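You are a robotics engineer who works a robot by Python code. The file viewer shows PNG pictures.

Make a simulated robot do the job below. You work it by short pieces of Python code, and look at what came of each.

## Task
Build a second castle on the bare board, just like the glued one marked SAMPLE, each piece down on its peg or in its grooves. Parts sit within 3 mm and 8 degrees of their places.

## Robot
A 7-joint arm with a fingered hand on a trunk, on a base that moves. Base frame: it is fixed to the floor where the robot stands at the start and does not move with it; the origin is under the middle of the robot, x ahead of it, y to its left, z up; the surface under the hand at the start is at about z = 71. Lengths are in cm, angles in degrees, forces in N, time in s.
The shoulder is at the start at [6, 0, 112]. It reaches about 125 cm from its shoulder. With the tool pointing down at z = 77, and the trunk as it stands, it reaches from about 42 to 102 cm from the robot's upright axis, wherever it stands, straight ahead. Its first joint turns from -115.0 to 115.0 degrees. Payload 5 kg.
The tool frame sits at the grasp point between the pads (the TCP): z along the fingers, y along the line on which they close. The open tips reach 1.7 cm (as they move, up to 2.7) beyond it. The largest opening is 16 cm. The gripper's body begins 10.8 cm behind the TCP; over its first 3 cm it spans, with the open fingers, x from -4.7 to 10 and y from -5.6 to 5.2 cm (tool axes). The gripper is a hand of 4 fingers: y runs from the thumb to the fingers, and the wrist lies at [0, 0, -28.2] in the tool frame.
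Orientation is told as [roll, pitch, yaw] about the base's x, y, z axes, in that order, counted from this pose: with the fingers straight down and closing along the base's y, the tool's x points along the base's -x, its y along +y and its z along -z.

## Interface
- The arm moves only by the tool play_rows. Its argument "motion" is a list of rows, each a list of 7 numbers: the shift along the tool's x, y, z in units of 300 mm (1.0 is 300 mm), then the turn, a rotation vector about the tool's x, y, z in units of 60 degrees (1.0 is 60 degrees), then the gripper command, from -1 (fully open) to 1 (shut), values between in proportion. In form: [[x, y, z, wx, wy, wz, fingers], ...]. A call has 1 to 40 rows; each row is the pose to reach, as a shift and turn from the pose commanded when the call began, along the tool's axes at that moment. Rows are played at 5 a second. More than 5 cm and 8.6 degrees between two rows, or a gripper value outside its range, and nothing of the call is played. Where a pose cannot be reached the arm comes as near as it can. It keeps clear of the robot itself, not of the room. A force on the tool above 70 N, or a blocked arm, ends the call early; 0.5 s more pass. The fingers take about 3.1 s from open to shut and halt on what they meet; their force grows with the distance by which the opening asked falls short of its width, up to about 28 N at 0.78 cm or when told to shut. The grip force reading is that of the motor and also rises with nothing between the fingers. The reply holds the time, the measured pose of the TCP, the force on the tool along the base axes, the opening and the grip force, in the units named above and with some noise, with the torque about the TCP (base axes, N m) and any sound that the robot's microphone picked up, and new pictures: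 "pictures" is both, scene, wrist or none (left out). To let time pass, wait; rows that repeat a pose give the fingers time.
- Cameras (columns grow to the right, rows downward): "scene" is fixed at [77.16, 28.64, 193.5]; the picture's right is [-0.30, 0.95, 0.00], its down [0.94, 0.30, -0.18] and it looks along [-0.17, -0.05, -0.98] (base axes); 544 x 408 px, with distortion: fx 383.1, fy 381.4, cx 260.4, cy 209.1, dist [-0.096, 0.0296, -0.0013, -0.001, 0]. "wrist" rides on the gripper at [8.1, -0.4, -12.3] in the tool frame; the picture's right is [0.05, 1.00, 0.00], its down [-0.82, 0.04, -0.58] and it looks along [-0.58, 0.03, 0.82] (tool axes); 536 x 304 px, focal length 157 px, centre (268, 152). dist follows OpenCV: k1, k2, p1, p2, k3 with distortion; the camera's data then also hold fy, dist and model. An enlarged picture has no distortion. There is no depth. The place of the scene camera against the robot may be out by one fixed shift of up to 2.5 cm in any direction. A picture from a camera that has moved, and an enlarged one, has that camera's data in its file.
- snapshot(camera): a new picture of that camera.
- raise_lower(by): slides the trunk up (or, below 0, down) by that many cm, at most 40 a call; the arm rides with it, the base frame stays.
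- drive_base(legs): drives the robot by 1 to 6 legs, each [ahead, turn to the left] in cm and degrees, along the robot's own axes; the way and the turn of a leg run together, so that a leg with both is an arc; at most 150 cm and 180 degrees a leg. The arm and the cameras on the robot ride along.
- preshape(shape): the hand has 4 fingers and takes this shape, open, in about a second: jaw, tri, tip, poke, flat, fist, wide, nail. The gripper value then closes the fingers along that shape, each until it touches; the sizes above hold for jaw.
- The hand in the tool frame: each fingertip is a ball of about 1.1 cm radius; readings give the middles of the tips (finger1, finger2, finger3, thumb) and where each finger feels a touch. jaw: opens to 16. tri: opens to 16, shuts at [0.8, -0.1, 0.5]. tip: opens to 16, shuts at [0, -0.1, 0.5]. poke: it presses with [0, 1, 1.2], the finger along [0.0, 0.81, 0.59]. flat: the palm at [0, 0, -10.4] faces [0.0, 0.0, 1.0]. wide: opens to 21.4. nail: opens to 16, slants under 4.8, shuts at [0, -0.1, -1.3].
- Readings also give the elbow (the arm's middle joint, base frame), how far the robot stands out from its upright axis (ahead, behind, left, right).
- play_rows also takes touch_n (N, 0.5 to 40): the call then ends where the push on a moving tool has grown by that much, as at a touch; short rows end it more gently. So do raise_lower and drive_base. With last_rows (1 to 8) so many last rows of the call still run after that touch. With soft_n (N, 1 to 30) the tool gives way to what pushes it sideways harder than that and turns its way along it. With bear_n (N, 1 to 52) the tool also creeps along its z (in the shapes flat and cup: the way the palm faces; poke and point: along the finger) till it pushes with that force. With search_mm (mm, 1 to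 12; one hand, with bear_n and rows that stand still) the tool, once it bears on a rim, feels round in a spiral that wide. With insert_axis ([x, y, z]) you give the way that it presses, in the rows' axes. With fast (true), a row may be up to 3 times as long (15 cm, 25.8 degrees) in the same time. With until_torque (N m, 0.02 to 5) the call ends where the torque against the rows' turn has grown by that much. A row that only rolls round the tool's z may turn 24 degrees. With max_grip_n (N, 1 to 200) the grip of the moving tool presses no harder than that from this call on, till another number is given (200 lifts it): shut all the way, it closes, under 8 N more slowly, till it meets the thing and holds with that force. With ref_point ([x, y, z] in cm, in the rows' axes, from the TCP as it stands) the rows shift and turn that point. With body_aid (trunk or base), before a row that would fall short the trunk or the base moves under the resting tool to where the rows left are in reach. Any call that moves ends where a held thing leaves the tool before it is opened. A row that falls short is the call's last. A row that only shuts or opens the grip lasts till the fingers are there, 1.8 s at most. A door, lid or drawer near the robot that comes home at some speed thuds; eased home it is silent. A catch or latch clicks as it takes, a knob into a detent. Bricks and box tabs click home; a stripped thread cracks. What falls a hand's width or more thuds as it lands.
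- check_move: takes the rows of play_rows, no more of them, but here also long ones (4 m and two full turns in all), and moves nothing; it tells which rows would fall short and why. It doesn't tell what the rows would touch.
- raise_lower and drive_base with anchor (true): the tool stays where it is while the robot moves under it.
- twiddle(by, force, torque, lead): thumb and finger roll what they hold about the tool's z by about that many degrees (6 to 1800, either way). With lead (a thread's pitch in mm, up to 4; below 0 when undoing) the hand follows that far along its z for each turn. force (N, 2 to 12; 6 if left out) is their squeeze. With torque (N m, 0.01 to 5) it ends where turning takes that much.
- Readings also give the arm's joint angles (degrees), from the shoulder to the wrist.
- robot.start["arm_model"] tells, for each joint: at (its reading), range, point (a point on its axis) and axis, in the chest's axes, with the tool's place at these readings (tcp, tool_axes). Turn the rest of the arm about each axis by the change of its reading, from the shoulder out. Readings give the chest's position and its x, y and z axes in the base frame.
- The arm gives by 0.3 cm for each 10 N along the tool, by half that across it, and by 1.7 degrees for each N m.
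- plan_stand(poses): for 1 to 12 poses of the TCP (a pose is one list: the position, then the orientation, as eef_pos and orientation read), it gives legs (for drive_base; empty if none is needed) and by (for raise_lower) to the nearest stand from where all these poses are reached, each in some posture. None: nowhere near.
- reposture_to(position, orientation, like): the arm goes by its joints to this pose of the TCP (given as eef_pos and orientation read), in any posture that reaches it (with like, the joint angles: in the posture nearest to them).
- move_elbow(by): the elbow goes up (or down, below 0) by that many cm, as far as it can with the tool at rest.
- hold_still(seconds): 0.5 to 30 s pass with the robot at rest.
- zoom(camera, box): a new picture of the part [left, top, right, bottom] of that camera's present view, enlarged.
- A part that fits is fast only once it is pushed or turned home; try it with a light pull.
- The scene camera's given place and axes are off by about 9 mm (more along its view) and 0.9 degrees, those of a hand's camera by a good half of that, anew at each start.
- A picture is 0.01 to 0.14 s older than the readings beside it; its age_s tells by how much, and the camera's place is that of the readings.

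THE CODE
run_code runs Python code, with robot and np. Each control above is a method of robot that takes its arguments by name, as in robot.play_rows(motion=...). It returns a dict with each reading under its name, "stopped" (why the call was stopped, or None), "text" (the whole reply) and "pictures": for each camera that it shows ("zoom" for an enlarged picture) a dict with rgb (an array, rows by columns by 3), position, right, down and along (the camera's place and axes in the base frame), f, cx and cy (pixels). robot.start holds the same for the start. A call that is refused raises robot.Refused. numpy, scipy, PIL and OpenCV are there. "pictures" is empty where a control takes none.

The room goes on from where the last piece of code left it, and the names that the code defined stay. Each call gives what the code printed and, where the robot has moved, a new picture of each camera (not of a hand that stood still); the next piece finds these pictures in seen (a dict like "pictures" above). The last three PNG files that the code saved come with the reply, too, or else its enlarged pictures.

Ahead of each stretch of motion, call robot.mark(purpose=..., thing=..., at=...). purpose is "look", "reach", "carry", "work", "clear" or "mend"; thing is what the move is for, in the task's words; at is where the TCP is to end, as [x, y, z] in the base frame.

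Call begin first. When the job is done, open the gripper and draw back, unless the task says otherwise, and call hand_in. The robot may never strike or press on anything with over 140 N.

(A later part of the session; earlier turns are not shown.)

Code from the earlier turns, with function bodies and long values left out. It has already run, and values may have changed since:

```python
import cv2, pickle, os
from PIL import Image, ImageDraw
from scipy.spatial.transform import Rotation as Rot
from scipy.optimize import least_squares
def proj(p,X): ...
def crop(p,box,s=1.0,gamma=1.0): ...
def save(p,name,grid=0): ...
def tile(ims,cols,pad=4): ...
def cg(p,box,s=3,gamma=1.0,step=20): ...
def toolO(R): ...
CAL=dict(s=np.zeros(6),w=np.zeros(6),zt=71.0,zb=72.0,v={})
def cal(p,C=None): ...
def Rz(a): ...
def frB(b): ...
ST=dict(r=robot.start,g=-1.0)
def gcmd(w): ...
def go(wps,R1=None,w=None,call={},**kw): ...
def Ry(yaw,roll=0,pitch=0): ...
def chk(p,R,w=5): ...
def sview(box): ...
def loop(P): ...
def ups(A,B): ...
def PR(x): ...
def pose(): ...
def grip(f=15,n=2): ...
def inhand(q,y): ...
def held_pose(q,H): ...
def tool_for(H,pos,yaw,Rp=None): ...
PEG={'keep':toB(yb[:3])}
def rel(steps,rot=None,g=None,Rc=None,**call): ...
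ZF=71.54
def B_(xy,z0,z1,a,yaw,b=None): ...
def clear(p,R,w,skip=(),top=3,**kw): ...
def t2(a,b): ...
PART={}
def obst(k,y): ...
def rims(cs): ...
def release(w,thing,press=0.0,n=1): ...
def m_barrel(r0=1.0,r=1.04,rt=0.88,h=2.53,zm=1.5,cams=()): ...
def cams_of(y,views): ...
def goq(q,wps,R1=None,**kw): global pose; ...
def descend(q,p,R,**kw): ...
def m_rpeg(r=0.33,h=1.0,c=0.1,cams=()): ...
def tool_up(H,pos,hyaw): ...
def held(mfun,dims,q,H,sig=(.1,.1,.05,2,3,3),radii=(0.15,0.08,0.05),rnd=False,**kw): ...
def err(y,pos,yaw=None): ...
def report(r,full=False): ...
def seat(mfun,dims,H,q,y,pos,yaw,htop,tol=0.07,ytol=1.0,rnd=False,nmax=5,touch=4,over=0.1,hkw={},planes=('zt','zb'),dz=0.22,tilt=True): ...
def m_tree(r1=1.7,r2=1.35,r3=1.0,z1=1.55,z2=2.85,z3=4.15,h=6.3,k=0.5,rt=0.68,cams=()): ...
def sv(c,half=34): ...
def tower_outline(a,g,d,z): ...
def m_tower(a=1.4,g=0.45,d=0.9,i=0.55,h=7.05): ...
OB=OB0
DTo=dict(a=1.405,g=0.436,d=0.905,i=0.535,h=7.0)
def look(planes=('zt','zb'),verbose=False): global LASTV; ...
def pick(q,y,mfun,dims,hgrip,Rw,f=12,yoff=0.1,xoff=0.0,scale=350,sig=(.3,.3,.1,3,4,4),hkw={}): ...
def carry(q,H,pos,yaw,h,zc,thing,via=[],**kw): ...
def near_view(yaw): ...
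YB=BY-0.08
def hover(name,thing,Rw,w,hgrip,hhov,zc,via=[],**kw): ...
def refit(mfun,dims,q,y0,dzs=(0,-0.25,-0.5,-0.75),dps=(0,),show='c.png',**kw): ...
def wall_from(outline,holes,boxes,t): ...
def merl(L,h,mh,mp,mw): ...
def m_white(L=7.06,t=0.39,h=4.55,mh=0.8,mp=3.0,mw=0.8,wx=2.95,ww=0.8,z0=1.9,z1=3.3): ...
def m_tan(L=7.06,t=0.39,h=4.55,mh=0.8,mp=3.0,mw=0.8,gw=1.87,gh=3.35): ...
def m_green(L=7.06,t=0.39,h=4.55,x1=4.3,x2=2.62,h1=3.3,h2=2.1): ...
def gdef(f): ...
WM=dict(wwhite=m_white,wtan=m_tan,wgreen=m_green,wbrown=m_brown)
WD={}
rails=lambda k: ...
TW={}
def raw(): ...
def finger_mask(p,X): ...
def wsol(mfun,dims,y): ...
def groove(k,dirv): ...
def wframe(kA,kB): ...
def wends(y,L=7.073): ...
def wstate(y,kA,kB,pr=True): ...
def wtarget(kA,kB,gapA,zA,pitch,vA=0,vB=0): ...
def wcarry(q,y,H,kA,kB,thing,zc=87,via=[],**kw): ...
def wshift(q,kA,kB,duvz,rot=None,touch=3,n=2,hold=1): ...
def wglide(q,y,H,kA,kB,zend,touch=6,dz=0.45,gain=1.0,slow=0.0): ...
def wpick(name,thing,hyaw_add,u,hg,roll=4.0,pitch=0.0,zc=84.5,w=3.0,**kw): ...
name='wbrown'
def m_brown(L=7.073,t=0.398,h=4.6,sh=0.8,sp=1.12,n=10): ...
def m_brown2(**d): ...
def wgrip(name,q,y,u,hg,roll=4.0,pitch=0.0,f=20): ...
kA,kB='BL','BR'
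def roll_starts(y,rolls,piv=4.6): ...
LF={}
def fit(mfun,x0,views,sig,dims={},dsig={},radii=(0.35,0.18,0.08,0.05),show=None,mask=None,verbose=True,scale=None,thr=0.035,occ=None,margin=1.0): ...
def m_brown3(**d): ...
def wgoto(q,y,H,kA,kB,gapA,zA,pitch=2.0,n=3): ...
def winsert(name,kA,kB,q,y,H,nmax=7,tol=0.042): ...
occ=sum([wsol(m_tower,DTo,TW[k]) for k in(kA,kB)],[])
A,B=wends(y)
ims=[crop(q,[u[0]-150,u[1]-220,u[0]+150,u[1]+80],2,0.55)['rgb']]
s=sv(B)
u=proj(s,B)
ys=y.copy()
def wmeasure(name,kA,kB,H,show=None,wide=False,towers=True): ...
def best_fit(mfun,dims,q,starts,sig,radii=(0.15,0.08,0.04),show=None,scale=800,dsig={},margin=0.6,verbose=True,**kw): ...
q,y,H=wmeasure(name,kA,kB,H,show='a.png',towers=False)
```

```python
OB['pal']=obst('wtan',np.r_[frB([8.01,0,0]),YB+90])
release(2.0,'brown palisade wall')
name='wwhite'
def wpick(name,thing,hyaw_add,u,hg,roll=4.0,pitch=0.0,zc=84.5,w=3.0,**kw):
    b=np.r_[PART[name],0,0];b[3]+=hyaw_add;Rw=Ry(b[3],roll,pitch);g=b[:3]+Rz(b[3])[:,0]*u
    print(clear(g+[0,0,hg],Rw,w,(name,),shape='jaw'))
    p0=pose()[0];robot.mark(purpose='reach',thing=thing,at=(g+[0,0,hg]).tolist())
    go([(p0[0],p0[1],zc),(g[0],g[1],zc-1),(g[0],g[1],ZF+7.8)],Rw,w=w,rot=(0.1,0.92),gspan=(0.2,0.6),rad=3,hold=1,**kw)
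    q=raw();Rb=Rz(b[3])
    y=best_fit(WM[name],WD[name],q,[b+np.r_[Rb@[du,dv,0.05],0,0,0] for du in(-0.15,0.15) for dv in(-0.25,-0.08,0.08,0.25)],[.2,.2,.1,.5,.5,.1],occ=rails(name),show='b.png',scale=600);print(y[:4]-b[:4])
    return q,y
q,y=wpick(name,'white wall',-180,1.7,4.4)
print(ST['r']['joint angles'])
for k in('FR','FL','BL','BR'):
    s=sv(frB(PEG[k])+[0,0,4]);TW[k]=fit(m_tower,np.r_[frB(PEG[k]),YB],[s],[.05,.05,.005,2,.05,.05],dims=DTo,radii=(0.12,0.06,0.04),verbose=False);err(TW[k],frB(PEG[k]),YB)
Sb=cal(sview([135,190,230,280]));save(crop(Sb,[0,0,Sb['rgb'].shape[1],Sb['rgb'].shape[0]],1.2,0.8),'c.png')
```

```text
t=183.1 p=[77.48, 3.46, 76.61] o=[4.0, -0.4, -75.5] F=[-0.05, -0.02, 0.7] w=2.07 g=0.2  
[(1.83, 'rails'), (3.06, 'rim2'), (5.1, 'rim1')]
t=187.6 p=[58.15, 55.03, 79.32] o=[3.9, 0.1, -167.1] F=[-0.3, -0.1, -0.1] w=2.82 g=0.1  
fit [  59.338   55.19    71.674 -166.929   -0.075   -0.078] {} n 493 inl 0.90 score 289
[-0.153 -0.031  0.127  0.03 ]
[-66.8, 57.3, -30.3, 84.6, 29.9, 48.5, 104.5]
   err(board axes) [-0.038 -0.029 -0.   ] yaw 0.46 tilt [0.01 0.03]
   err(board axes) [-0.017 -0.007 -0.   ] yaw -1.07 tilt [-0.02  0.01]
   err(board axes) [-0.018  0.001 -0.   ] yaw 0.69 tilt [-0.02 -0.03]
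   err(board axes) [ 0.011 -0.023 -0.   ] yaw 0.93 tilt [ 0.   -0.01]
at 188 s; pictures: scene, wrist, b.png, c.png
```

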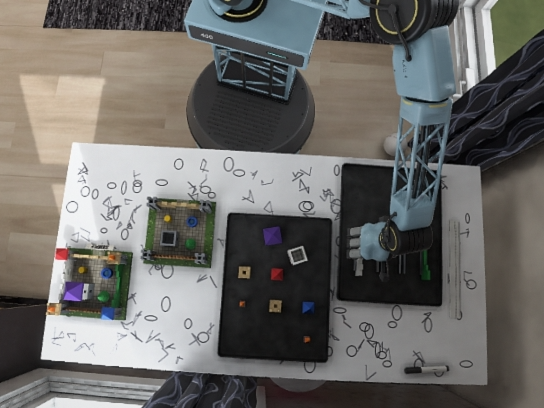

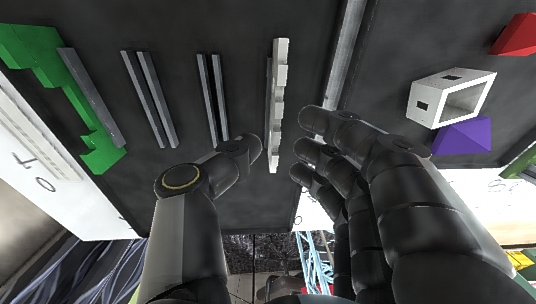

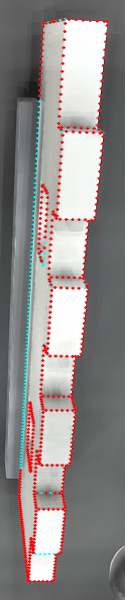

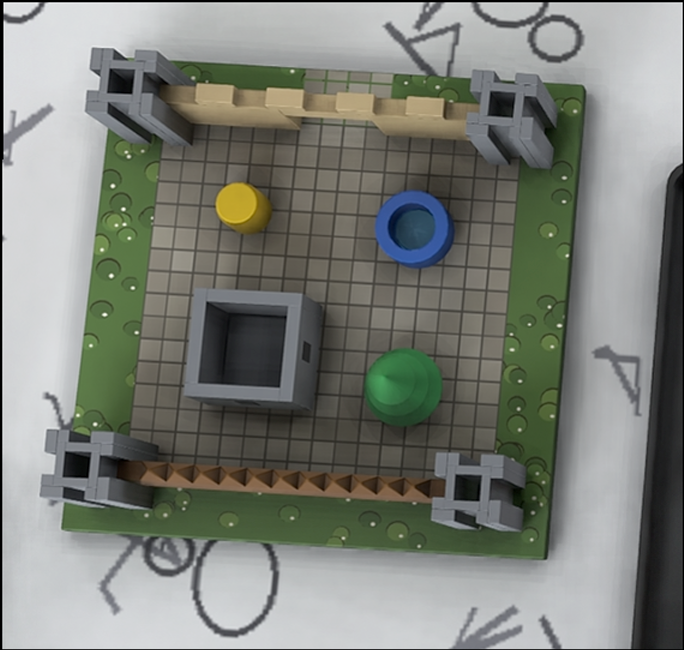

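```python
def wgrip(name,q,y,u,hg,roll=4.0,pitch=0.0,f=20):
    Rw=Ry(y[3],roll,pitch);pw=y[:3]+[0,0,hg]+Rz(y[3])@[u,0.0,0]
    descend(q,pw,Rw,hold=1);grip(f)
    return wheld0(name,y,u,hg)
def wheld0(name,y,u,hg):
    tc=ST['r']['touch'];yc=(np.mean([t[1] for t in tc[:3] if t])+tc[3][1])/2
    q=raw();c=q['tcp']+q['R']@[0,yc,0.5];starts=[]
    for rl in(-4.5,-3,-1.5,0,1.5,3,4.5):
        for du in(-0.2,0.0,0.2):
            Rp=Rot.from_euler('xyz',[rl,0,y[3]],degrees=True).as_matrix();starts.append(np.r_[c-Rp@[u+du,0,hg-0.5],y[3],rl,0])
    y=best_fit(WM[name],WD[name],q,starts,(.3,.3,.2,1,3,1),occ=rails(name),show='b.png',scale=600)
    H=inhand(q,y);print('in hand',H[0],'tool at upright',toolO(H[1].T),tc)
    return q,y,H
q,y,H=wgrip(name,q,y,1.7,4.4)
kA,kB='BR','FR'
c,Rp=wtarget(kA,kB,0.04,-7.0,0);t_,R_=tool_for(H,c,0,Rp);cl=clear(t_,R_,2.0,(),shape='jaw');print(toolO(R_),clear(t_,R_,0.4,(),shape='jaw'),cl,chk(t_,R_)[:25],ST['r']['elbow'])
assert LF['inl']>0.8 and cl[0][0]>0.25
wcarry(q,y,H,kA,kB,'white wall');del OB['wwhite']
q,y,H=wmeasure(name,kA,kB,H,show='a.png',wide=True)
```

```text
t=188.9 p=[57.81, 54.62, 76.02] o=[3.9, 0.1, -167.0] F=[-0.3, 0.0, -0.7] w=2.82 g=0.2  
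t=190.6 p=[57.85, 54.61, 75.87] o=[3.9, 0.2, -167.1] F=[0.0, 0.1, 0.18] w=0.26 g=20.4  
fit [  59.418   55.001   71.675 -166.176   -1.315   -0.208] {} n 510 inl 0.93 score 328
in hand [ 1.817 -0.297  4.334] tool at upright [ 5.196  0.378 -0.785] [[3.04, 0.41, 0.65], [-0.1, 0.36, 0.51], [-2.98, 0.44, 0.56], [-0.08, -0.38, 0.52]]
[   5.196    0.378 -166.918] [(0.65, 'twFR'), (0.92, 'keep'), (1.3, 'barrel')] [(0.64, 'keep'), (0.76, 'twFR'), (0.77, 'barrel')] every row is in reach
fin [26.0, 40.38, 134.07]
t=196.0 p=[70.12, -8.1, 84.86] o=[5.6, -1.7, -166.8] F=[0.1, 0.3, -0.7] w=0.27 g=20.1  
   inl 0.95 slip [ 0.02 -0.04  0.01] [ 0.1  0.  -0.6] tilts [ 0. -0.] [-0. -0.]
   A gap,side,up [0.066 0.025 0.998]  B [0.079 0.174 1.491]  roll 0.25 pitch -2.00
at 196 s; pictures: scene, wrist, b.png, a.png
```

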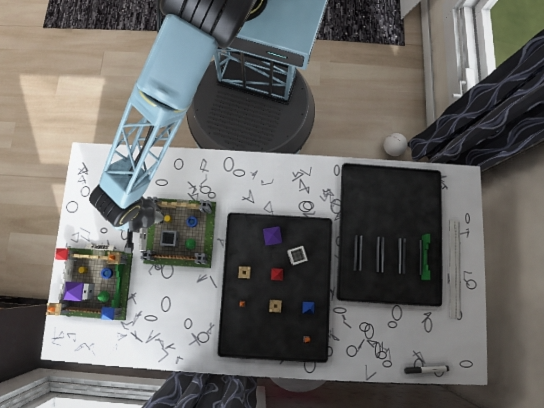

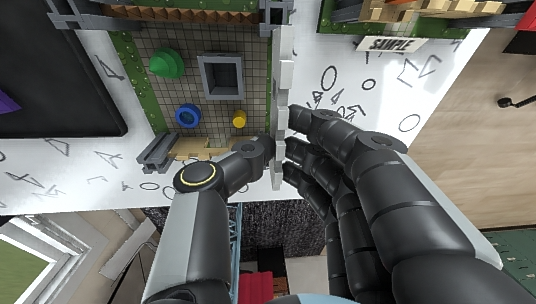

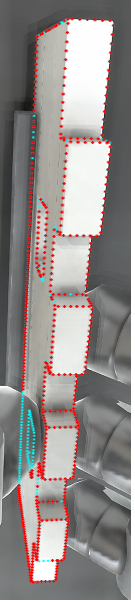

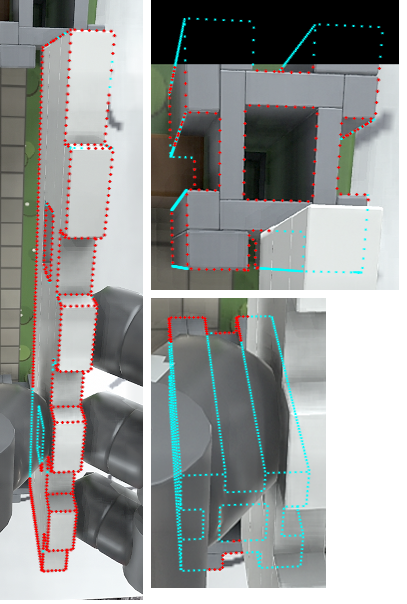

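```python
wshift(q,kA,kB,[0.13,-0.1,-0.8],rot=[0,0,-0.45],n=2)
q,y,H=wmeasure(name,kA,kB,H,show='a.png')
eA,eB=wstate(y,kA,kB,False)
if abs(eA[1]-eB[1])<0.1:
    q,y,H,ok=winsert(name,kA,kB,q,y,H);print(ok)
```

```text
t=196.9 p=[70.0, -8.08, 84.17] o=[5.6, -1.6, -167.3] F=[-0.5, 0.3, -0.9] w=0.25 g=19.7  
   inl 0.95 slip [-0.  0. -0.] [-0. -0.  0.] tilts [-0.1 -0. ] [-0.   0.2]
   A gap,side,up [ 0.179 -0.075  0.302]  B [-0.063 -0.038  0.806]  roll 0.29 pitch -2.03
t=197.5 p=[70.17, -7.94, 84.01] o=[5.6, -1.6, -167.3] F=[0.2, 0.6, 0.0] w=0.25 g=20.2  
   inl 0.95 slip [ 0. -0.  0.] [ 0. -0. -0.] tilts [-0.2 -0.1] [0.1 0.1]
   A gap,side,up [ 0.165 -0.088  0.028]  B [-0.04  -0.044  0.541]  roll 0.27 pitch -2.07
t=198.4 p=[70.14, -8.15, 84.07] o=[5.6, -1.6, -167.3] F=[0.4, 0.5, -1.3] w=0.25 g=20.4  
   inl 0.96 slip [-0. -0. -0.] [ 0. -0.  0.] tilts [-0.1 -0. ] [0.1 0. ]
   A gap,side,up [0.239 0.029 0.097]  B [-0.095  0.063  0.612]  roll 0.27 pitch -2.08
t=199.3 p=[69.98, -8.08, 83.6] o=[5.6, -1.6, -167.3] F=[-0.7, -0.5, -0.9] w=0.25 g=20.6  
   inl 0.96 slip [-0.  0. -0.] [-0. -0.  0.] tilts [-0.2 -0. ] [ 0.1 -0.1]
   A gap,side,up [ 0.207  0.008 -0.273]  B [-0.047  0.027  0.258]  roll 0.29 pitch -2.15
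t=200.2 p=[70.2, -8.13, 83.3] o=[5.6, -1.6, -167.3] F=[-1.3, 0.6, -0.8] w=0.25 g=19.9  
   inl 0.96 slip [-0. -0.  0.] [ 0. -0. -0.] tilts [-0.2 -0.1] [ 0.1 -0.1]
   A gap,side,up [ 0.053 -0.03  -0.547]  B [ 0.103 -0.023 -0.016]  roll 0.28 pitch -2.15
t=200.9 p=[70.14, -8.06, 83.12] o=[5.6, -1.6, -167.3] F=[0.7, -0.2, -0.1] w=0.25 g=20.0  
   inl 0.95 slip [0.   0.01 0.  ] [-0.1  0.   0. ] tilts [-0.2 -0.1] [ 0.1 -0. ]
   A gap,side,up [ 0.044 -0.034 -0.736]  B [ 0.102 -0.024 -0.226]  roll 0.36 pitch -2.07
True
at 201 s; pictures: scene, wrist, a.png
```

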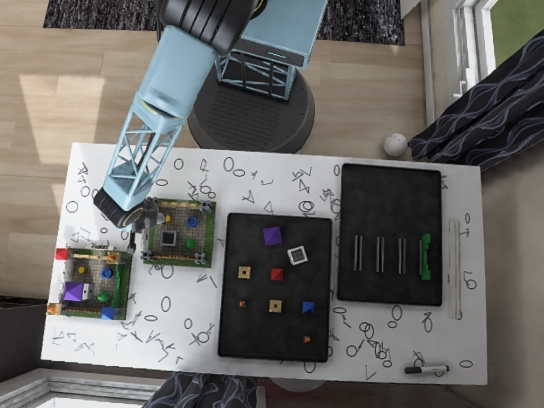

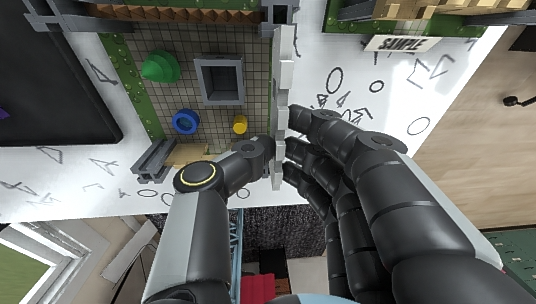

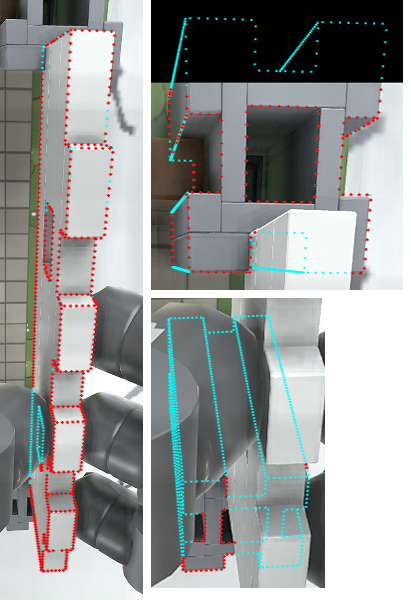

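```python
wglide(q,y,H,kA,kB,2.3,gain=0.9)
q,y,H=wmeasure(name,kA,kB,H,show='a.png',towers=False)
if not ST['r']['stopped']:
    wglide(q,y,H,kA,kB,-0.12,gain=0.7,slow=0.6,touch=5)
    q,y,H=wmeasure(name,kA,kB,H,show='a.png',towers=False);print(y[2]-CAL['zb'])
print(ST['r']['fingertips'],ST['r']['touch'])
# rails' section, from the view over the empty rails
def m_rails(a=0.45,b=1.05,h=1.2,c=0.2,l=5.4):
    So=[];E=[]
    for s in(-1,1):
        sec=[(s*a,0),(s*b,0),(s*b,h),(s*(a+c),h),(s*a,h-c)]
        A=[(-l,v,z) for v,z in sec];B=[(l,v,z) for v,z in sec];So.append(np.array(A+B));E+=loop(A)+loop(B)+ups(A,B)
    return dict(solids=So,edges=E)
s=sv(PART['wtan'][:3]);u=proj(s,PART['wtan'][:3]);save(crop(s,[u[0]-200,u[1]-150,u[0]+220,u[1]+150],2,0.55),'b.png')
```

```text
t=203.3 p=[70.09, -8.19, 78.94] o=[5.0, 0.2, -167.4] F=[-0.1, 0.5, -0.7] w=0.25 g=19.5  
   inl 0.97 slip [-0.03  0.03  0.  ] [-0.5 -0.4  0.2] tilts [-0.2 -0.1] [ 0.1 -0. ]
   A gap,side,up [ 0.082  0.034 -4.821]  B [ 0.057 -0.027 -4.651]  roll 0.34 pitch -0.69
t=205.3 p=[69.95, -8.18, 76.61] o=[4.9, 0.7, -167.5] F=[-0.9, 0.0, 0.0] w=0.25 g=20.4  
   inl 0.98 slip [ 0.01  0.01 -0.01] [-0.2  0.2 -0. ] tilts [-0.2 -0.1] [ 0.1 -0. ]
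   A gap,side,up [ 0.085  0.037 -6.984]  B [ 0.052 -0.021 -6.971]  roll 0.46 pitch -0.06
0.021004186032627103
[[2.94, 1.08, 0.71], [0.04, 1.23, 0.56], [-3.0, 1.36, 0.64], [-0.04, -1.3, 0.45]] [[3.04, 0.35, 0.65], [0.0, 0.37, 0.48], [-2.99, 0.44, 0.49], [0.02, -0.44, 0.49]]
at 205 s; pictures: scene, wrist, a.png, b.png
```

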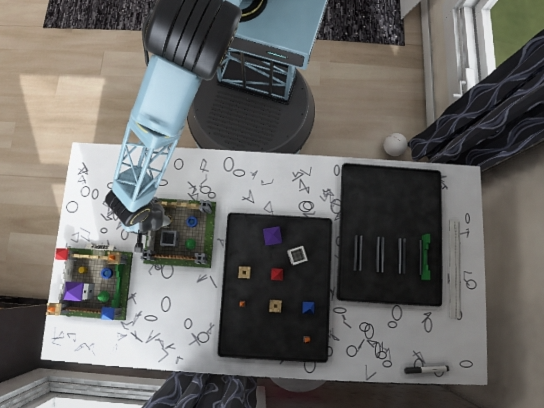

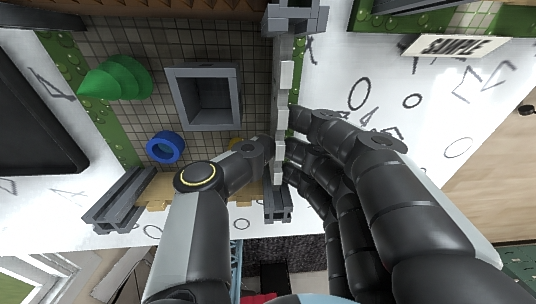

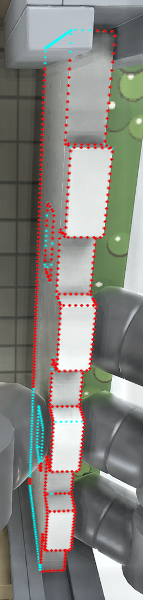

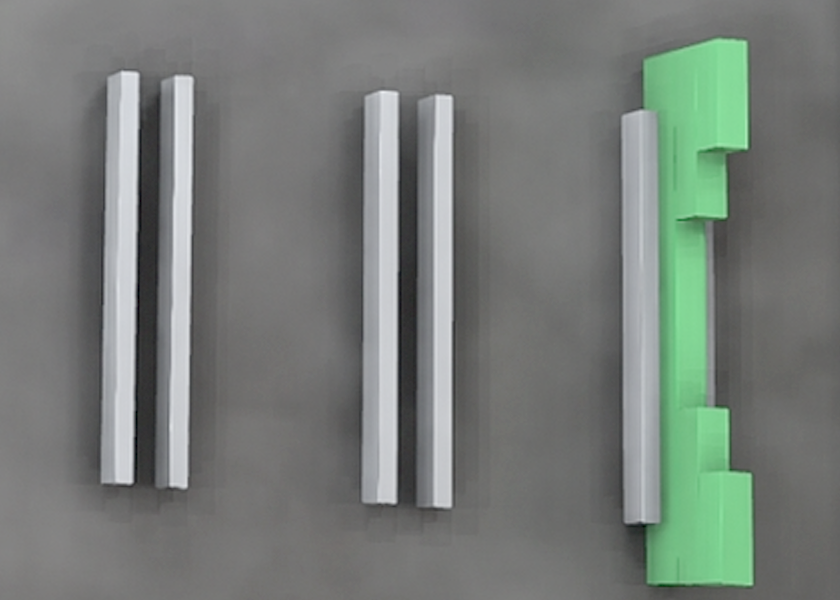

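```python
OB['wwh']=obst('wtan',np.r_[frB([0,-8.05,0]),YB])
OB['rails']=[B_(PART[k][:2]+s*0.72*Rz(13.1)[:2,1],ZF,ZF+1.2,5.5,13.1,0.25) for k in('wwhite','wbrown','wtan','wgreen') for s in(-1,1)]
Rg=Ry(YB-180,2,-4)
for w_ in(0.3,1.6): print(clear(frB([-2.42,7.98,3.1]),Rg,w_,(),shape='jaw',top=4))
release(2.0,'white wall')
name='wgreen'
q,y=wpick(name,'green hedge wall',-180,2.42,3.1,roll=2,pitch=-4,w=2.6)
for k in('FR','FL','BL','BR'):
    s=sv(frB(PEG[k])+[0,0,4]);TW[k]=fit(m_tower,np.r_[frB(PEG[k]),YB],[s],[.05,.05,.005,2,.05,.05],dims=DTo,radii=(0.12,0.06,0.04),verbose=False);err(TW[k],frB(PEG[k]),YB)
```

```text
[(0.07, 'twFL'), (0.37, 'well'), (0.47, 'tree'), (1.04, 'gate')]
[(0.07, 'well'), (0.18, 'twFL'), (0.46, 'tree'), (1.05, 'gate')]
t=206.7 p=[69.98, -8.15, 76.45] o=[4.9, 0.7, -167.5] F=[0.25, -0.33, 0.95] w=2.02 g=0.1  
[(0.77, 'rails'), (1.97, 'rim2'), (23.56, 'rim1')]
t=212.8 p=[52.39, 75.16, 79.79] o=[1.6, -3.9, -166.6] F=[0.4, -0.2, -0.1] w=2.46 g=0.1  
fit [  54.762   75.557   71.619 -166.855   -0.426   -0.053] {} n 482 inl 0.93 score 331
[ 0.041 -0.189  0.071  0.059]
   err(board axes) [-0.044 -0.027 -0.   ] yaw 0.40 tilt [-0.02  0.  ]
   err(board axes) [-0.017 -0.006 -0.   ] yaw -1.07 tilt [-0.02  0.01]
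   err(board axes) [-0.018  0.001 -0.   ] yaw 0.72 tilt [-0.02 -0.03]
   err(board axes) [ 0.007 -0.025 -0.   ] yaw 1.00 tilt [ 0.01 -0.  ]
at 213 s; pictures: scene, wrist, b.png
```

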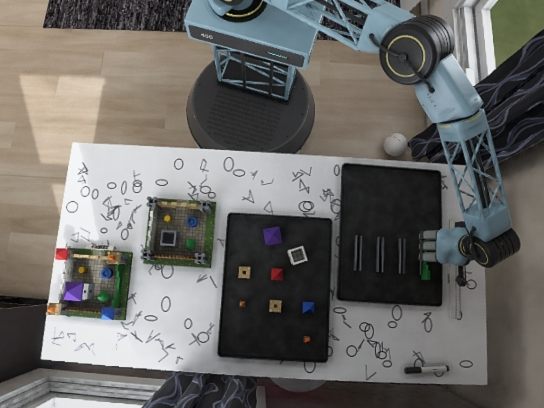

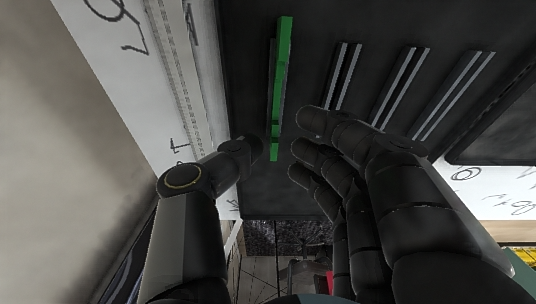

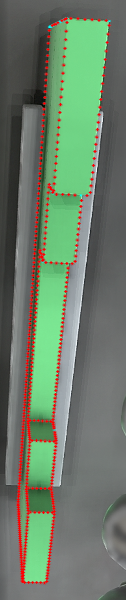

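```python
Rw=Ry(y[3],2,-4);pw=y[:3]+[0,0,3.15]+Rz(y[3])@[2.36,0.0,0]
descend(q,pw,Rw,hold=1)
q=raw();Rb=Rz(y[3])
y=best_fit(WM[name],WD[name],q,[y+np.r_[Rb@[du,dv,0.0],0,0,0] for du in(-0.15,0,0.15) for dv in(-0.2,0,0.2)],[.2,.2,.1,.5,.5,.2],occ=rails(name),show='b.png',scale=700)
Rp=PR(y[:6]);print('tcp in wall frame',(q['tcp']-y[:3])@Rp)
print(np.array([(q['tcp']+q['R']@t-y[:3])@Rp for t in np.array(ST['r']['fingertips'])]))
```

```text
t=214.5 p=[52.33, 75.07, 74.52] o=[2.0, -4.3, -167.0] F=[0.1, 1.6, -0.1] w=2.46 g=0.0  
fit [  54.522   75.543   71.622 -166.84     0.125   -0.23 ] {} n 488 inl 0.98 score 338
tcp in wall frame [ 2.408 -0.095  2.957]
[[-0.588  2.284  2.226]
 [ 2.398  2.196  2.383]
 [ 5.511  2.366  2.587]
 [ 2.383 -2.58   2.459]]
at 214 s; pictures: scene, wrist, b.png
```

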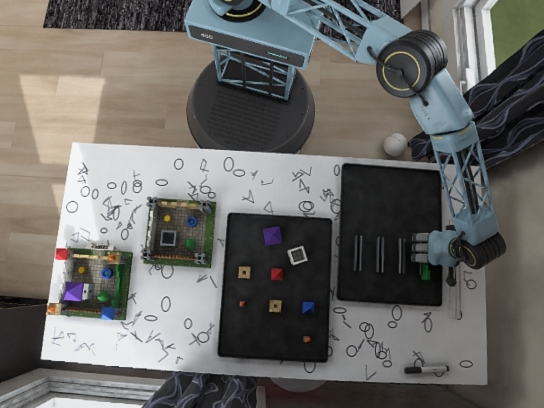

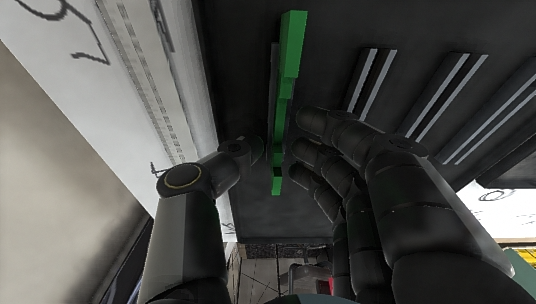

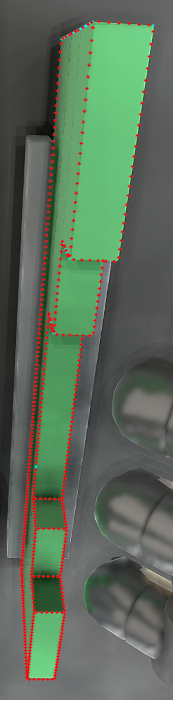

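```python
d=Rp@[0.0,0.06,0.06]
rel([d,d],g=[gcmd(1.9),gcmd(1.5)],Rc=q['R'])
grip(20)
q=raw();y=best_fit(WM[name],WD[name],q,[ys+np.r_[Rb@[du,0,0],0,0,0] for ys in roll_starts(y,[-4,-2,0,2,4],0.6) for du in(-0.1,0.1)],(.3,.3,.2,1,3,1),occ=rails(name),show='b.png',scale=700)
H=inhand(q,y);Rp=PR(y[:6]);print(H[0],toolO(H[1].T))
print(np.array([(q['tcp']+q['R']@t-y[:3])@Rp for t in np.array(ST['r']['fingertips'])]))
print([None if t is None else ((q['tcp']+q['R']@t-y[:3])@Rp).round(2) for t in ST['r']['touch']])
kA,kB='BL','FL'
c,Rq=wtarget(kA,kB,0.05,-7.0,0);t_,R_=tool_for(H,c,0,Rq);print(toolO(R_),clear(t_,R_,0.3,(),shape='jaw',top=4),chk(t_,R_)[:25])
```

```text
t=216.0 p=[52.41, 74.9, 74.63] o=[2.0, -4.3, -167.0] F=[0.2, 0.2, 0.4] w=1.65 g=0.0  
t=217.3 p=[52.41, 74.88, 74.61] o=[2.2, -4.3, -167.0] F=[-0.01, -0.11, 0.19] w=0.45 g=20.3  
fit [  54.453   75.498   71.615 -167.34    -3.265   -0.772] {} n 411 inl 0.85 score 243
[ 2.66  -0.175  2.801] [ 5.411 -3.496  0.123]
[[-0.463  1.092  2.28 ]
 [ 2.527  1.291  2.542]
 [ 5.556  1.185  2.646]
 [ 2.512 -1.421  2.545]]
[array([-0.57,  0.28,  1.87]), array([2.48, 0.42, 2.49]), array([5.53, 0.36, 2.72]), array([ 2.54, -0.42,  2.52])]
[   5.411   -3.496 -165.893] [(-0.01, 'twFL'), (0.38, 'well'), (0.6, 'tree'), (0.96, 'gate')] every row is in reach
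fin
at 217 s; pictures: scene, wrist, b.png
```

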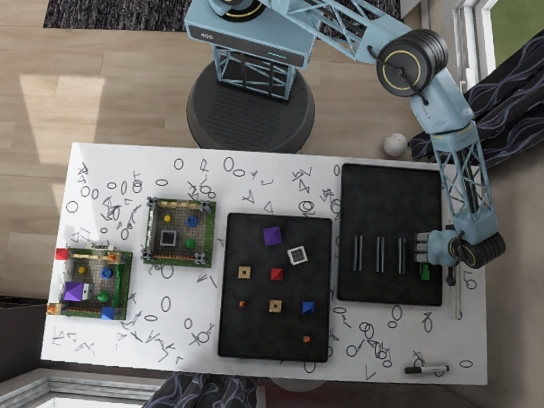

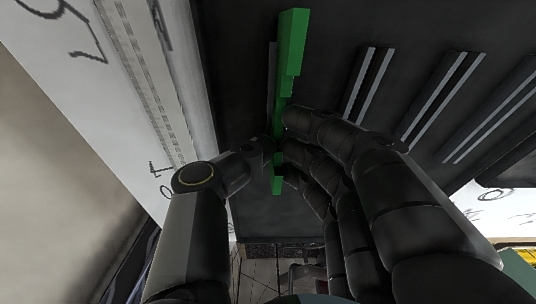

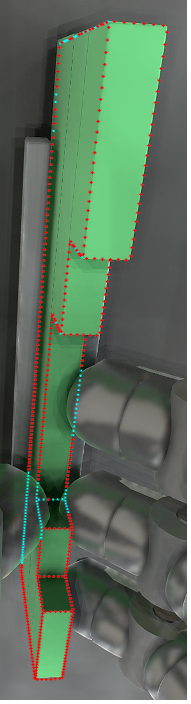

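```python
wcarry(q,y,H,kA,kB,'green hedge wall',zc=85.5,step=3.2);del OB['wgreen']
q,y,H=wmeasure(name,kA,kB,H,show='a.png',wide=True)
Rp=PR(y[:6]);print(np.array([(q['tcp']+q['R']@t-y[:3])@Rp for t in np.array(ST['r']['fingertips'])]))
```

```text
t=223.7 p=[65.87, 7.14, 83.33] o=[5.4, -5.4, -166.1] F=[-0.1, -0.4, 0.1] w=0.36 g=20.1  
   inl 0.74 slip [-0.03  0.21  0.06] [-2.6 -1.1  0.1] tilts [0.  0.6] [-0.1 -0.2]
   A gap,side,up [0.121 0.297 0.634]  B [0.096 0.254 1.381]  roll 2.59 pitch -3.01
[[-0.395  0.674  2.408]
 [ 2.533  1.222  2.46 ]
 [ 5.546  1.028  2.718]
 [ 2.539 -1.389  2.6  ]]
at 224 s; pictures: scene, wrist, a.png
```

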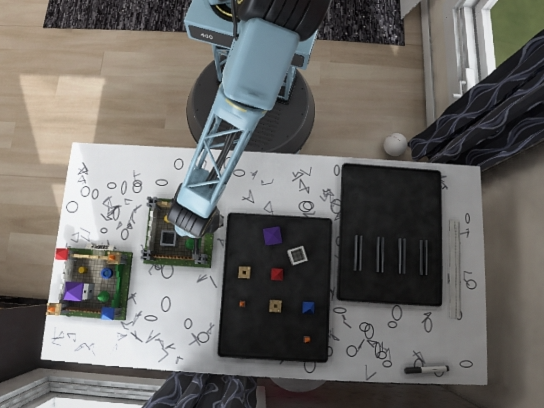

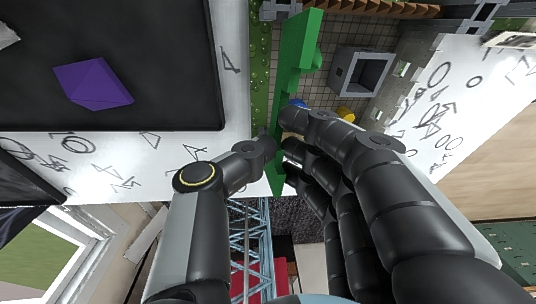

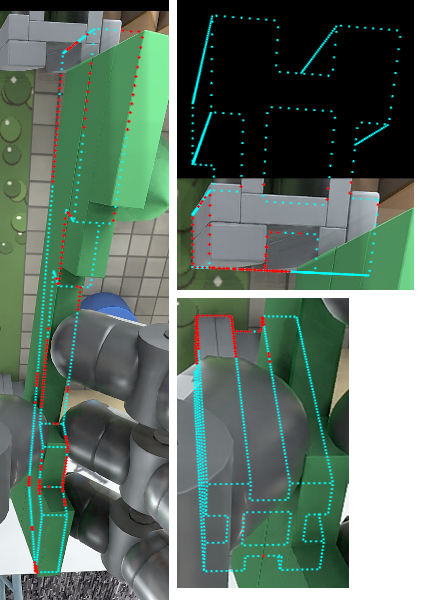

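```python
def resetTW():
    for k,(a,b,c) in dict(BL=(-0.018,0.001,0.72),FL=(-0.017,-0.006,-1.07)).items(): TW[k]=np.r_[frB(PEG[k]+[a,b,0]),YB+c,0,0]
resetTW()
occ=sum([wsol(m_tower,DTo,TW[k]) for k in(kA,kB)],[])
starts=[]
for rl in np.arange(-22,-3,2.5):
    for pt in(-3,-1.5,0):
        ys=y.copy();piv=y[:3]+PR(y[:6])@[2.53,0,2.5];Rq=Rot.from_euler('xyz',[rl,pt,y[3]],degrees=True).as_matrix();starts.append(np.r_[piv-Rq@[2.53,0,2.5],y[3],rl,pt])
y=best_fit(WM[name],WD[name],q,starts,(.3,.3,.3,2,4,2),radii=(0.25,0.12,0.06),occ=occ,show='a.png',scale=800,margin=1.5)
H=inhand(q,y);Rp=PR(y[:6]);print(H[0],toolO(H[1].T));wstate(y,kA,kB)
print(np.array([(q['tcp']+q['R']@t-y[:3])@Rp for t in np.array(ST['r']['fingertips'])]))
print([None if t is None else ((q['tcp']+q['R']@t-y[:3])@Rp).round(2) for t in ST['r']['touch']])
```

```text
fit [  67.939    8.184   80.227 -166.423  -15.105   -2.639] {} n 215 inl 0.87 score 150
[ 2.691 -0.649  2.804] [20.574 -2.807 -0.428]
   A gap,side,up [-0.023 -0.373  0.669]  B [ 0.122 -0.472  1.321]  roll -15.10 pitch -2.64
[[-0.357  0.567  2.691]
 [ 2.569  1.077  2.927]
 [ 5.58   0.818  3.135]
 [ 2.582 -1.452  2.267]]
[array([-0.79,  0.69,  1.5 ]), array([2.55, 0.27, 2.72]), array([5.54, 0.02, 2.94]), array([ 2.64, -0.53,  2.35])]
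at 224 s; pictures: a.png
```

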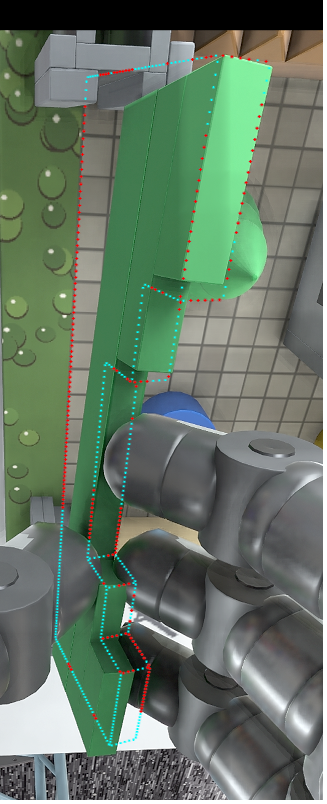

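```python
print(ST['r']['fingertips'],ST['r']['touch'],ST['r']['force'],ST['r']['moment'])
save(cg(q,[1480,0,2020,1260],1.0,0.6,50),'a.png')
s=sv(frB([2,8,9]));save(crop(s,[0,0,544,408],1.4,0.7),'b.png')
```

```text
[[2.92, 0.83, 0.47], [-0.01, 1.36, 0.57], [-3.03, 1.16, 0.43], [-0.01, -1.24, 0.3]] [[3.41, 0.53, 1.61], [0.01, 0.53, 0.48], [-2.99, 0.34, 0.33], [-0.07, -0.35, 0.55]] [-0.1, -0.4, 0.1] [0.0, 0.03, 0.03]
at 224 s; pictures: a.png, b.png
```

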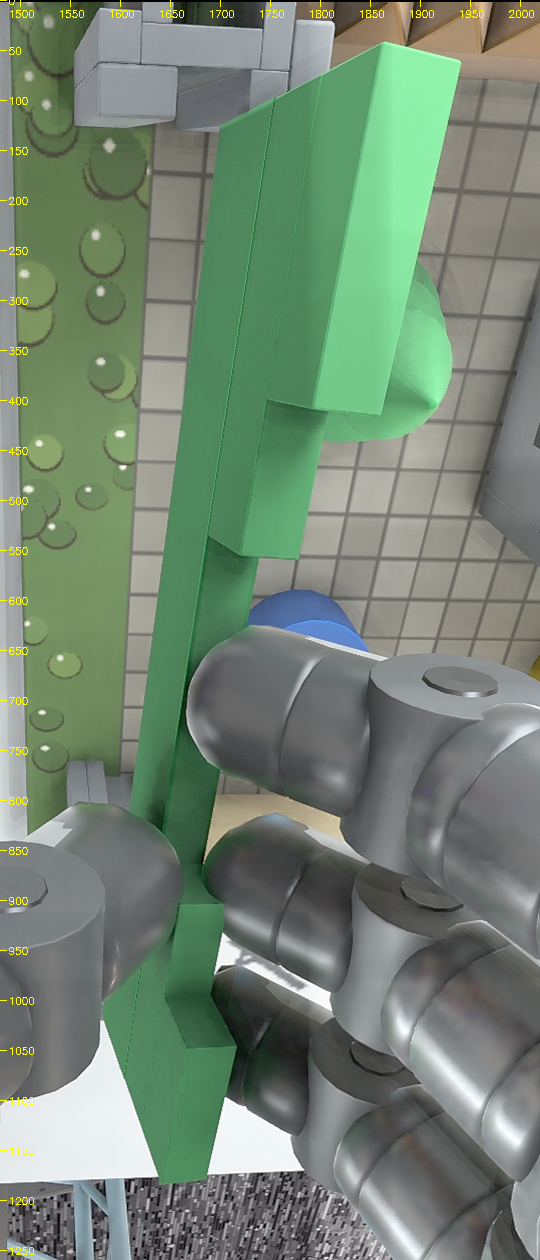

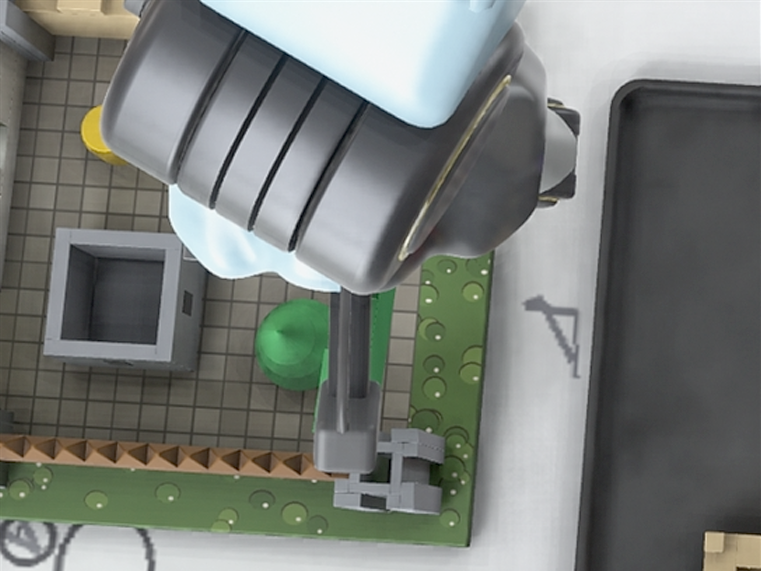

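```python
L_,t_=7.073,0.398
cp=[((-L_,-t_,0),(221,127)),((-L_,-t_,4.6),(384,43)),((-L_,t_,4.6),(459,60)),((-4.2,-t_,4.6),(314,409)),((-4.2,t_,4.6),(380,415)),((-2.5,-t_,3.29),(243,555)),((-2.5,t_,3.29),(298,558)),((-2.5,-t_,2.0),(209,536)),((4.2,-t_,4.6),(188,1048)),((4.2,t_,4.6),(235,1048)),((L_,-t_,4.6),(163,1183)),((L_,t_,4.6),(206,1181))]
Pm=np.array([c[0] for c in cp]);Um=np.array([c[1] for c in cp])+[1480,0]
so=least_squares(lambda x:(proj(q,Pm@PR(x).T+x[:3])-Um).ravel(),y[:6]);print(so.x,np.abs(so.fun).max())
y=fit(WM[name],so.x,[q],(.2,.2,.2,2,2,2),dims=WD[name],radii=(0.1,0.05),occ=occ,show='a.png',scale=600)
H=inhand(q,y);Rp=PR(y[:6]);print(H[0],toolO(H[1].T));wstate(y,kA,kB)
print(np.array([(q['tcp']+q['R']@t-y[:3])@Rp for t in np.array(ST['r']['fingertips'])]))
print([None if t is None else ((q['tcp']+q['R']@t-y[:3])@Rp).round(2) for t in ST['r']['touch']])
c,Rq=wtarget(kA,kB,0.05,-7.0,0);tt,R_=tool_for(H,c,0,Rq);print(toolO(R_),clear(tt,R_,0.3,(),shape='jaw',top=4),chk(tt,R_)[:25])
```

```text
[  67.706    7.684   79.904 -170.906   -7.251   -9.487] 3.9468097608350945
fit [  67.702    7.705   79.907 -170.932   -7.31    -9.418] {} n 418 inl 0.95 score 311
[ 2.377 -0.276  3.193] [13.523  3.28   5.278]
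   A gap,side,up [ 0.435  0.583 -0.482]  B [-0.111 -0.612  1.832]  roll -7.31 pitch -9.42
[[-0.414  0.402  2.932]
 [ 2.451  1.208  2.791]
 [ 5.479  1.259  2.707]
 [ 2.669 -1.374  2.446]]
[array([-0.97,  0.33,  1.78]), array([2.5 , 0.38, 2.69]), array([5.51, 0.44, 2.62]), array([ 2.64, -0.45,  2.41])]
[  13.523    3.28  -160.742] [(0.07, 'twFL'), (0.72, 'well'), (0.93, 'gate'), (1.01, 'tree')] every row is in reach
fin
at 224 s; pictures: scene, wrist, a.png
```

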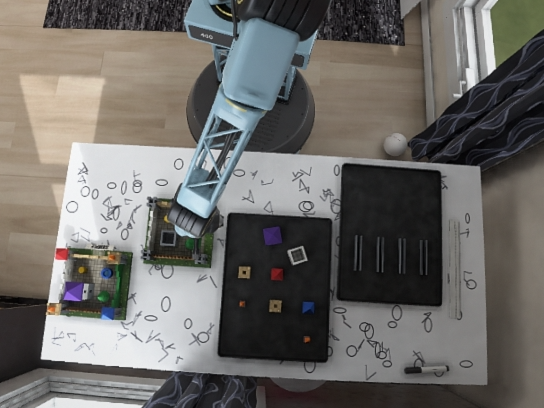

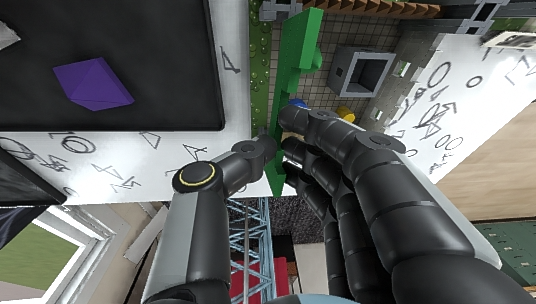

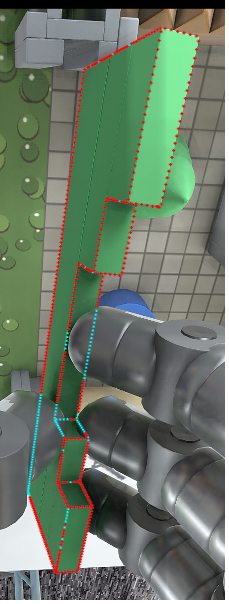

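```python
robot.mark(purpose='mend',thing='green hedge wall',at=(q['tcp']+[0,0,0.3]).tolist())
F,GA,GB=wframe(kA,kB)
c,Rq=wtarget(kA,kB,0.22,0.8,2.2);dR=Rot.from_matrix(Rq@PR(y[:6]).T).as_rotvec()
A0=wends(y)[0];A1=c-Rq[:,0]*7.073;Am=A0+F@[0.15,0,1.35];rows=[]
for Ak,s in [(A0+F@[0.15,0,0.3],0),(A0+F@[0.15,0,0.8],0.05),(Am,0.2),(Am*0.7+A1*0.3+[0,0,.1],0.45),(Am*0.35+A1*0.65+[0,0,.1],0.7),(A1+[0,0,.03],0.92),(A1,1),(A1,1)]:
    Rk=Rot.from_rotvec(dR*s).as_matrix();p=Ak-Rk@(A0-q['tcp'])
    rows.append(np.r_[q['R'].T@(p-q['tcp'])/30,q['R'].T@np.degrees(dR*s)/60,ST['g']].tolist())
report(robot.play_rows(motion=rows,pictures='none',touch_n=5))
q,y,H=wmeasure(name,kA,kB,H,show='a.png',wide=True,towers=False)
print(ST['r']['fingertips'],ST['r']['touch'])
```

```text
t=225.5 p=[65.33, 7.41, 83.76] o=[13.3, 1.0, -160.6] F=[0.1, 0.4, -0.3] w=0.37 g=19.8  
   inl 0.95 slip [0.   0.   0.03] [ 0.2 -0.1  0.4] tilts [0. 0.] [0. 0.]
   A gap,side,up [ 0.222 -0.041  0.962]  B [-0.127 -0.098  1.54 ]  roll -0.34 pitch -2.34
[[2.92, 0.83, 0.47], [-0.01, 1.36, 0.57], [-2.99, 1.04, 0.54], [-0.01, -1.24, 0.3]] [[3.2, 0.61, 1.65], [0.0, 0.54, 0.51], [-2.98, 0.19, 0.34], [-0.09, -0.38, 0.7]]
at 226 s; pictures: scene, wrist, a.png
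```

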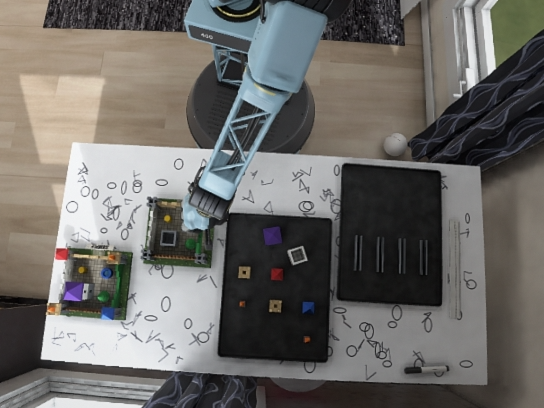

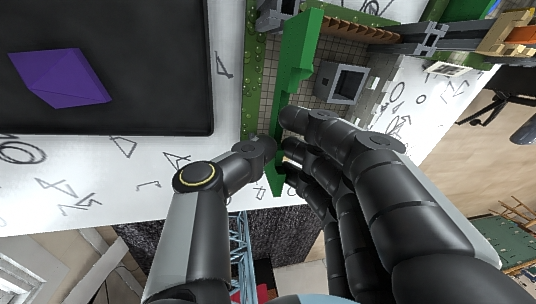

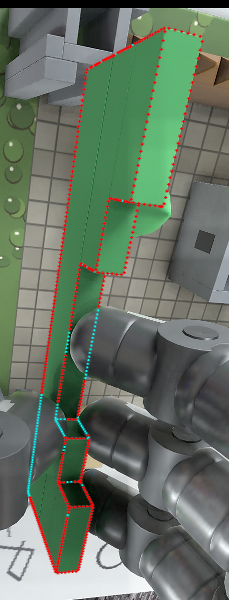

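```python
ims=[]
for k in(kA,kB):
    s=sv(frB(PEG[k])+[0,0,4]);vs=[q,s] if k=='BL' else [q]
    yy=fit(m_tower,TW[k],vs,[.03,.03,.005,1,.5,.5],dims=DTo,radii=(0.12,0.06,0.04),occ=wsol(WM[name],WD[name],y),show='t.png',scale=280,margin=0.6);err(yy,frB(PEG[k]),YB);ims.append(np.array(Image.open('t.png')))
    if k=='BL': TA=yy
os.remove('t.png');save(tile(ims,2),'b.png')
```

```text
fit [75.771  9.726 72.236 14.704  0.086 -0.122] {} n 577 inl 0.75 score 316
   err(board axes) [0.008 0.017 0.004] yaw 0.77 tilt [ 0.09 -0.12]
fit [60.159  5.84  72.232 12.827 -0.329 -0.189] {} n 63 inl 0.90 score 39
   err(board axes) [-0.04   0.004  0.   ] yaw -1.10 tilt [-0.33 -0.19]
at 226 s; pictures: b.png
```

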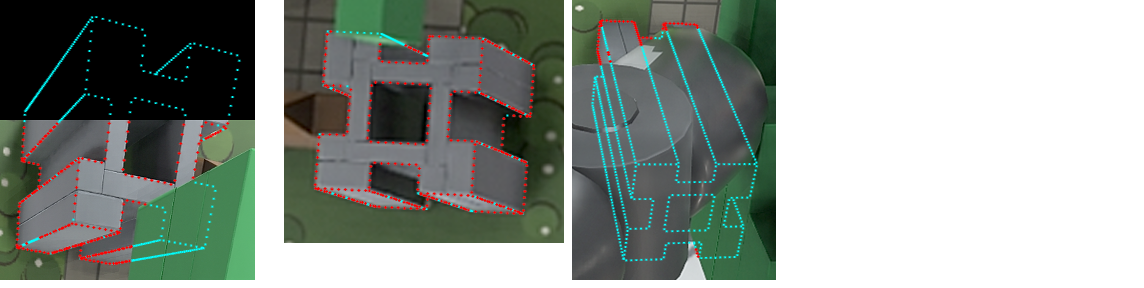

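```python
TW['BL']=TA
robot.mark(purpose='carry',thing='green hedge wall',at=(q['tcp']-[0,0,8.2]).tolist())
_wm=wmeasure
def wmeasure(name,kA,kB,H,show=None,wide=False,towers=False): return _wm(name,kA,kB,H,show,wide,False)
eA,eB=wstate(y,kA,kB)
wshift(q,kA,kB,[0,-0.8*eA[1],0.25-eA[2]],n=2)
q,y,H=wmeasure(name,kA,kB,H,show='a.png')
q,y,H,ok=winsert(name,kA,kB,q,y,H);print(ok)
```

```text
A gap,side,up [ 0.234 -0.037  0.959]  B [-0.127 -0.098  1.54 ]  roll -0.34 pitch -2.34
t=226.3 p=[65.44, 7.17, 82.83] o=[13.3, 1.0, -160.7] F=[0.5, -0.3, -0.9] w=0.34 g=19.9  
   inl 0.97 slip [-0.    0.01 -0.  ] [-0.4 -0.  -0. ] tilts [ 0.1 -0.1] [0. 0.]
   A gap,side,up [0.199 0.159 0.157]  B [-0.092  0.07   0.738]  roll 0.18 pitch -2.34
t=227.1 p=[65.32, 7.36, 82.89] o=[13.3, 1.2, -160.8] F=[-0.5, -0.3, -0.3] w=0.33 g=19.9  
   inl 0.98 slip [-0.    0.01 -0.  ] [-0.2 -0.  -0. ] tilts [ 0.1 -0.1] [0. 0.]
   A gap,side,up [ 0.201 -0.078  0.153]  B [-0.094 -0.156  0.732]  roll 0.34 pitch -2.34
t=227.9 p=[65.43, 7.29, 82.88] o=[13.3, 1.2, -160.8] F=[-0.6, 0.6, 0.6] w=0.28 g=19.8  
   inl 0.97 slip [-0.05  0.03  0.05] [-0.1 -1.   0.5] tilts [ 0.1 -0.1] [0. 0.]
   A gap,side,up [0.216 0.141 0.062]  B [-0.097 -0.119  0.852]  roll 0.55 pitch -3.19
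t=228.5 p=[65.32, 7.64, 82.86] o=[13.3, 1.2, -160.7] F=[-0.1, 0.7, -0.1] w=0.3 g=20.0  
   inl 0.98 slip [-0.01  0.01  0.01] [-0.3 -0.3 -0.1] tilts [ 0.1 -0.1] [0. 0.]
   A gap,side,up [0.222 0.016 0.001]  B [-0.1   -0.232  0.851]  roll 0.91 pitch -3.43
t=229.3 p=[65.46, 7.47, 82.7] o=[13.3, 1.2, -160.8] F=[1.1, 0.3, -1.3] w=0.3 g=19.7  
   inl 0.99 slip [-0.    0.   -0.01] [-0.  0. -0.] tilts [ 0.1 -0.1] [0. 0.]
   A gap,side,up [ 0.208  0.016 -0.195]  B [-0.086 -0.233  0.655]  roll 0.93 pitch -3.43
t=230.3 p=[65.71, 7.36, 81.96] o=[13.1, 1.1, -160.5] F=[-0.1, -0.1, -0.5] w=0.3 g=20.1  
   inl 0.94 slip [-0.02 -0.02 -0.01] [ 0.1 -0.2 -0.2] tilts [ 0.1 -0.1] [0. 0.]
   A gap,side,up [ 0.035  0.115 -0.883]  B [ 0.091 -0.079  0.046]  roll 0.86 pitch -3.75
t=230.8 p=[65.7, 7.35, 81.97] o=[13.1, 1.1, -160.5] F=[0.2, 0.8, 0.4] w=0.3 g=19.5  
   inl 0.94 slip [-0. -0. -0.] [ 0. -0.  0.] tilts [ 0.1 -0.1] [0. 0.]
   A gap,side,up [ 0.051  0.116 -0.871]  B [ 0.075 -0.076  0.059]  roll 0.86 pitch -3.76
t=231.4 p=[65.54, 7.35, 82.05] o=[13.1, 1.1, -160.5] F=[-0.5, -0.2, -1.0] w=0.3 g=20.1  
   inl 0.98 slip [ 0.   -0.    0.01] [ 0.   0.1 -0.1] tilts [ 0.1 -0.1] [0. 0.]
   A gap,side,up [ 0.034  0.183 -0.801]  B [0.091 0.016 0.109]  roll 0.82 pitch -3.68
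False
at 231 s; pictures: scene, wrist, a.png
```

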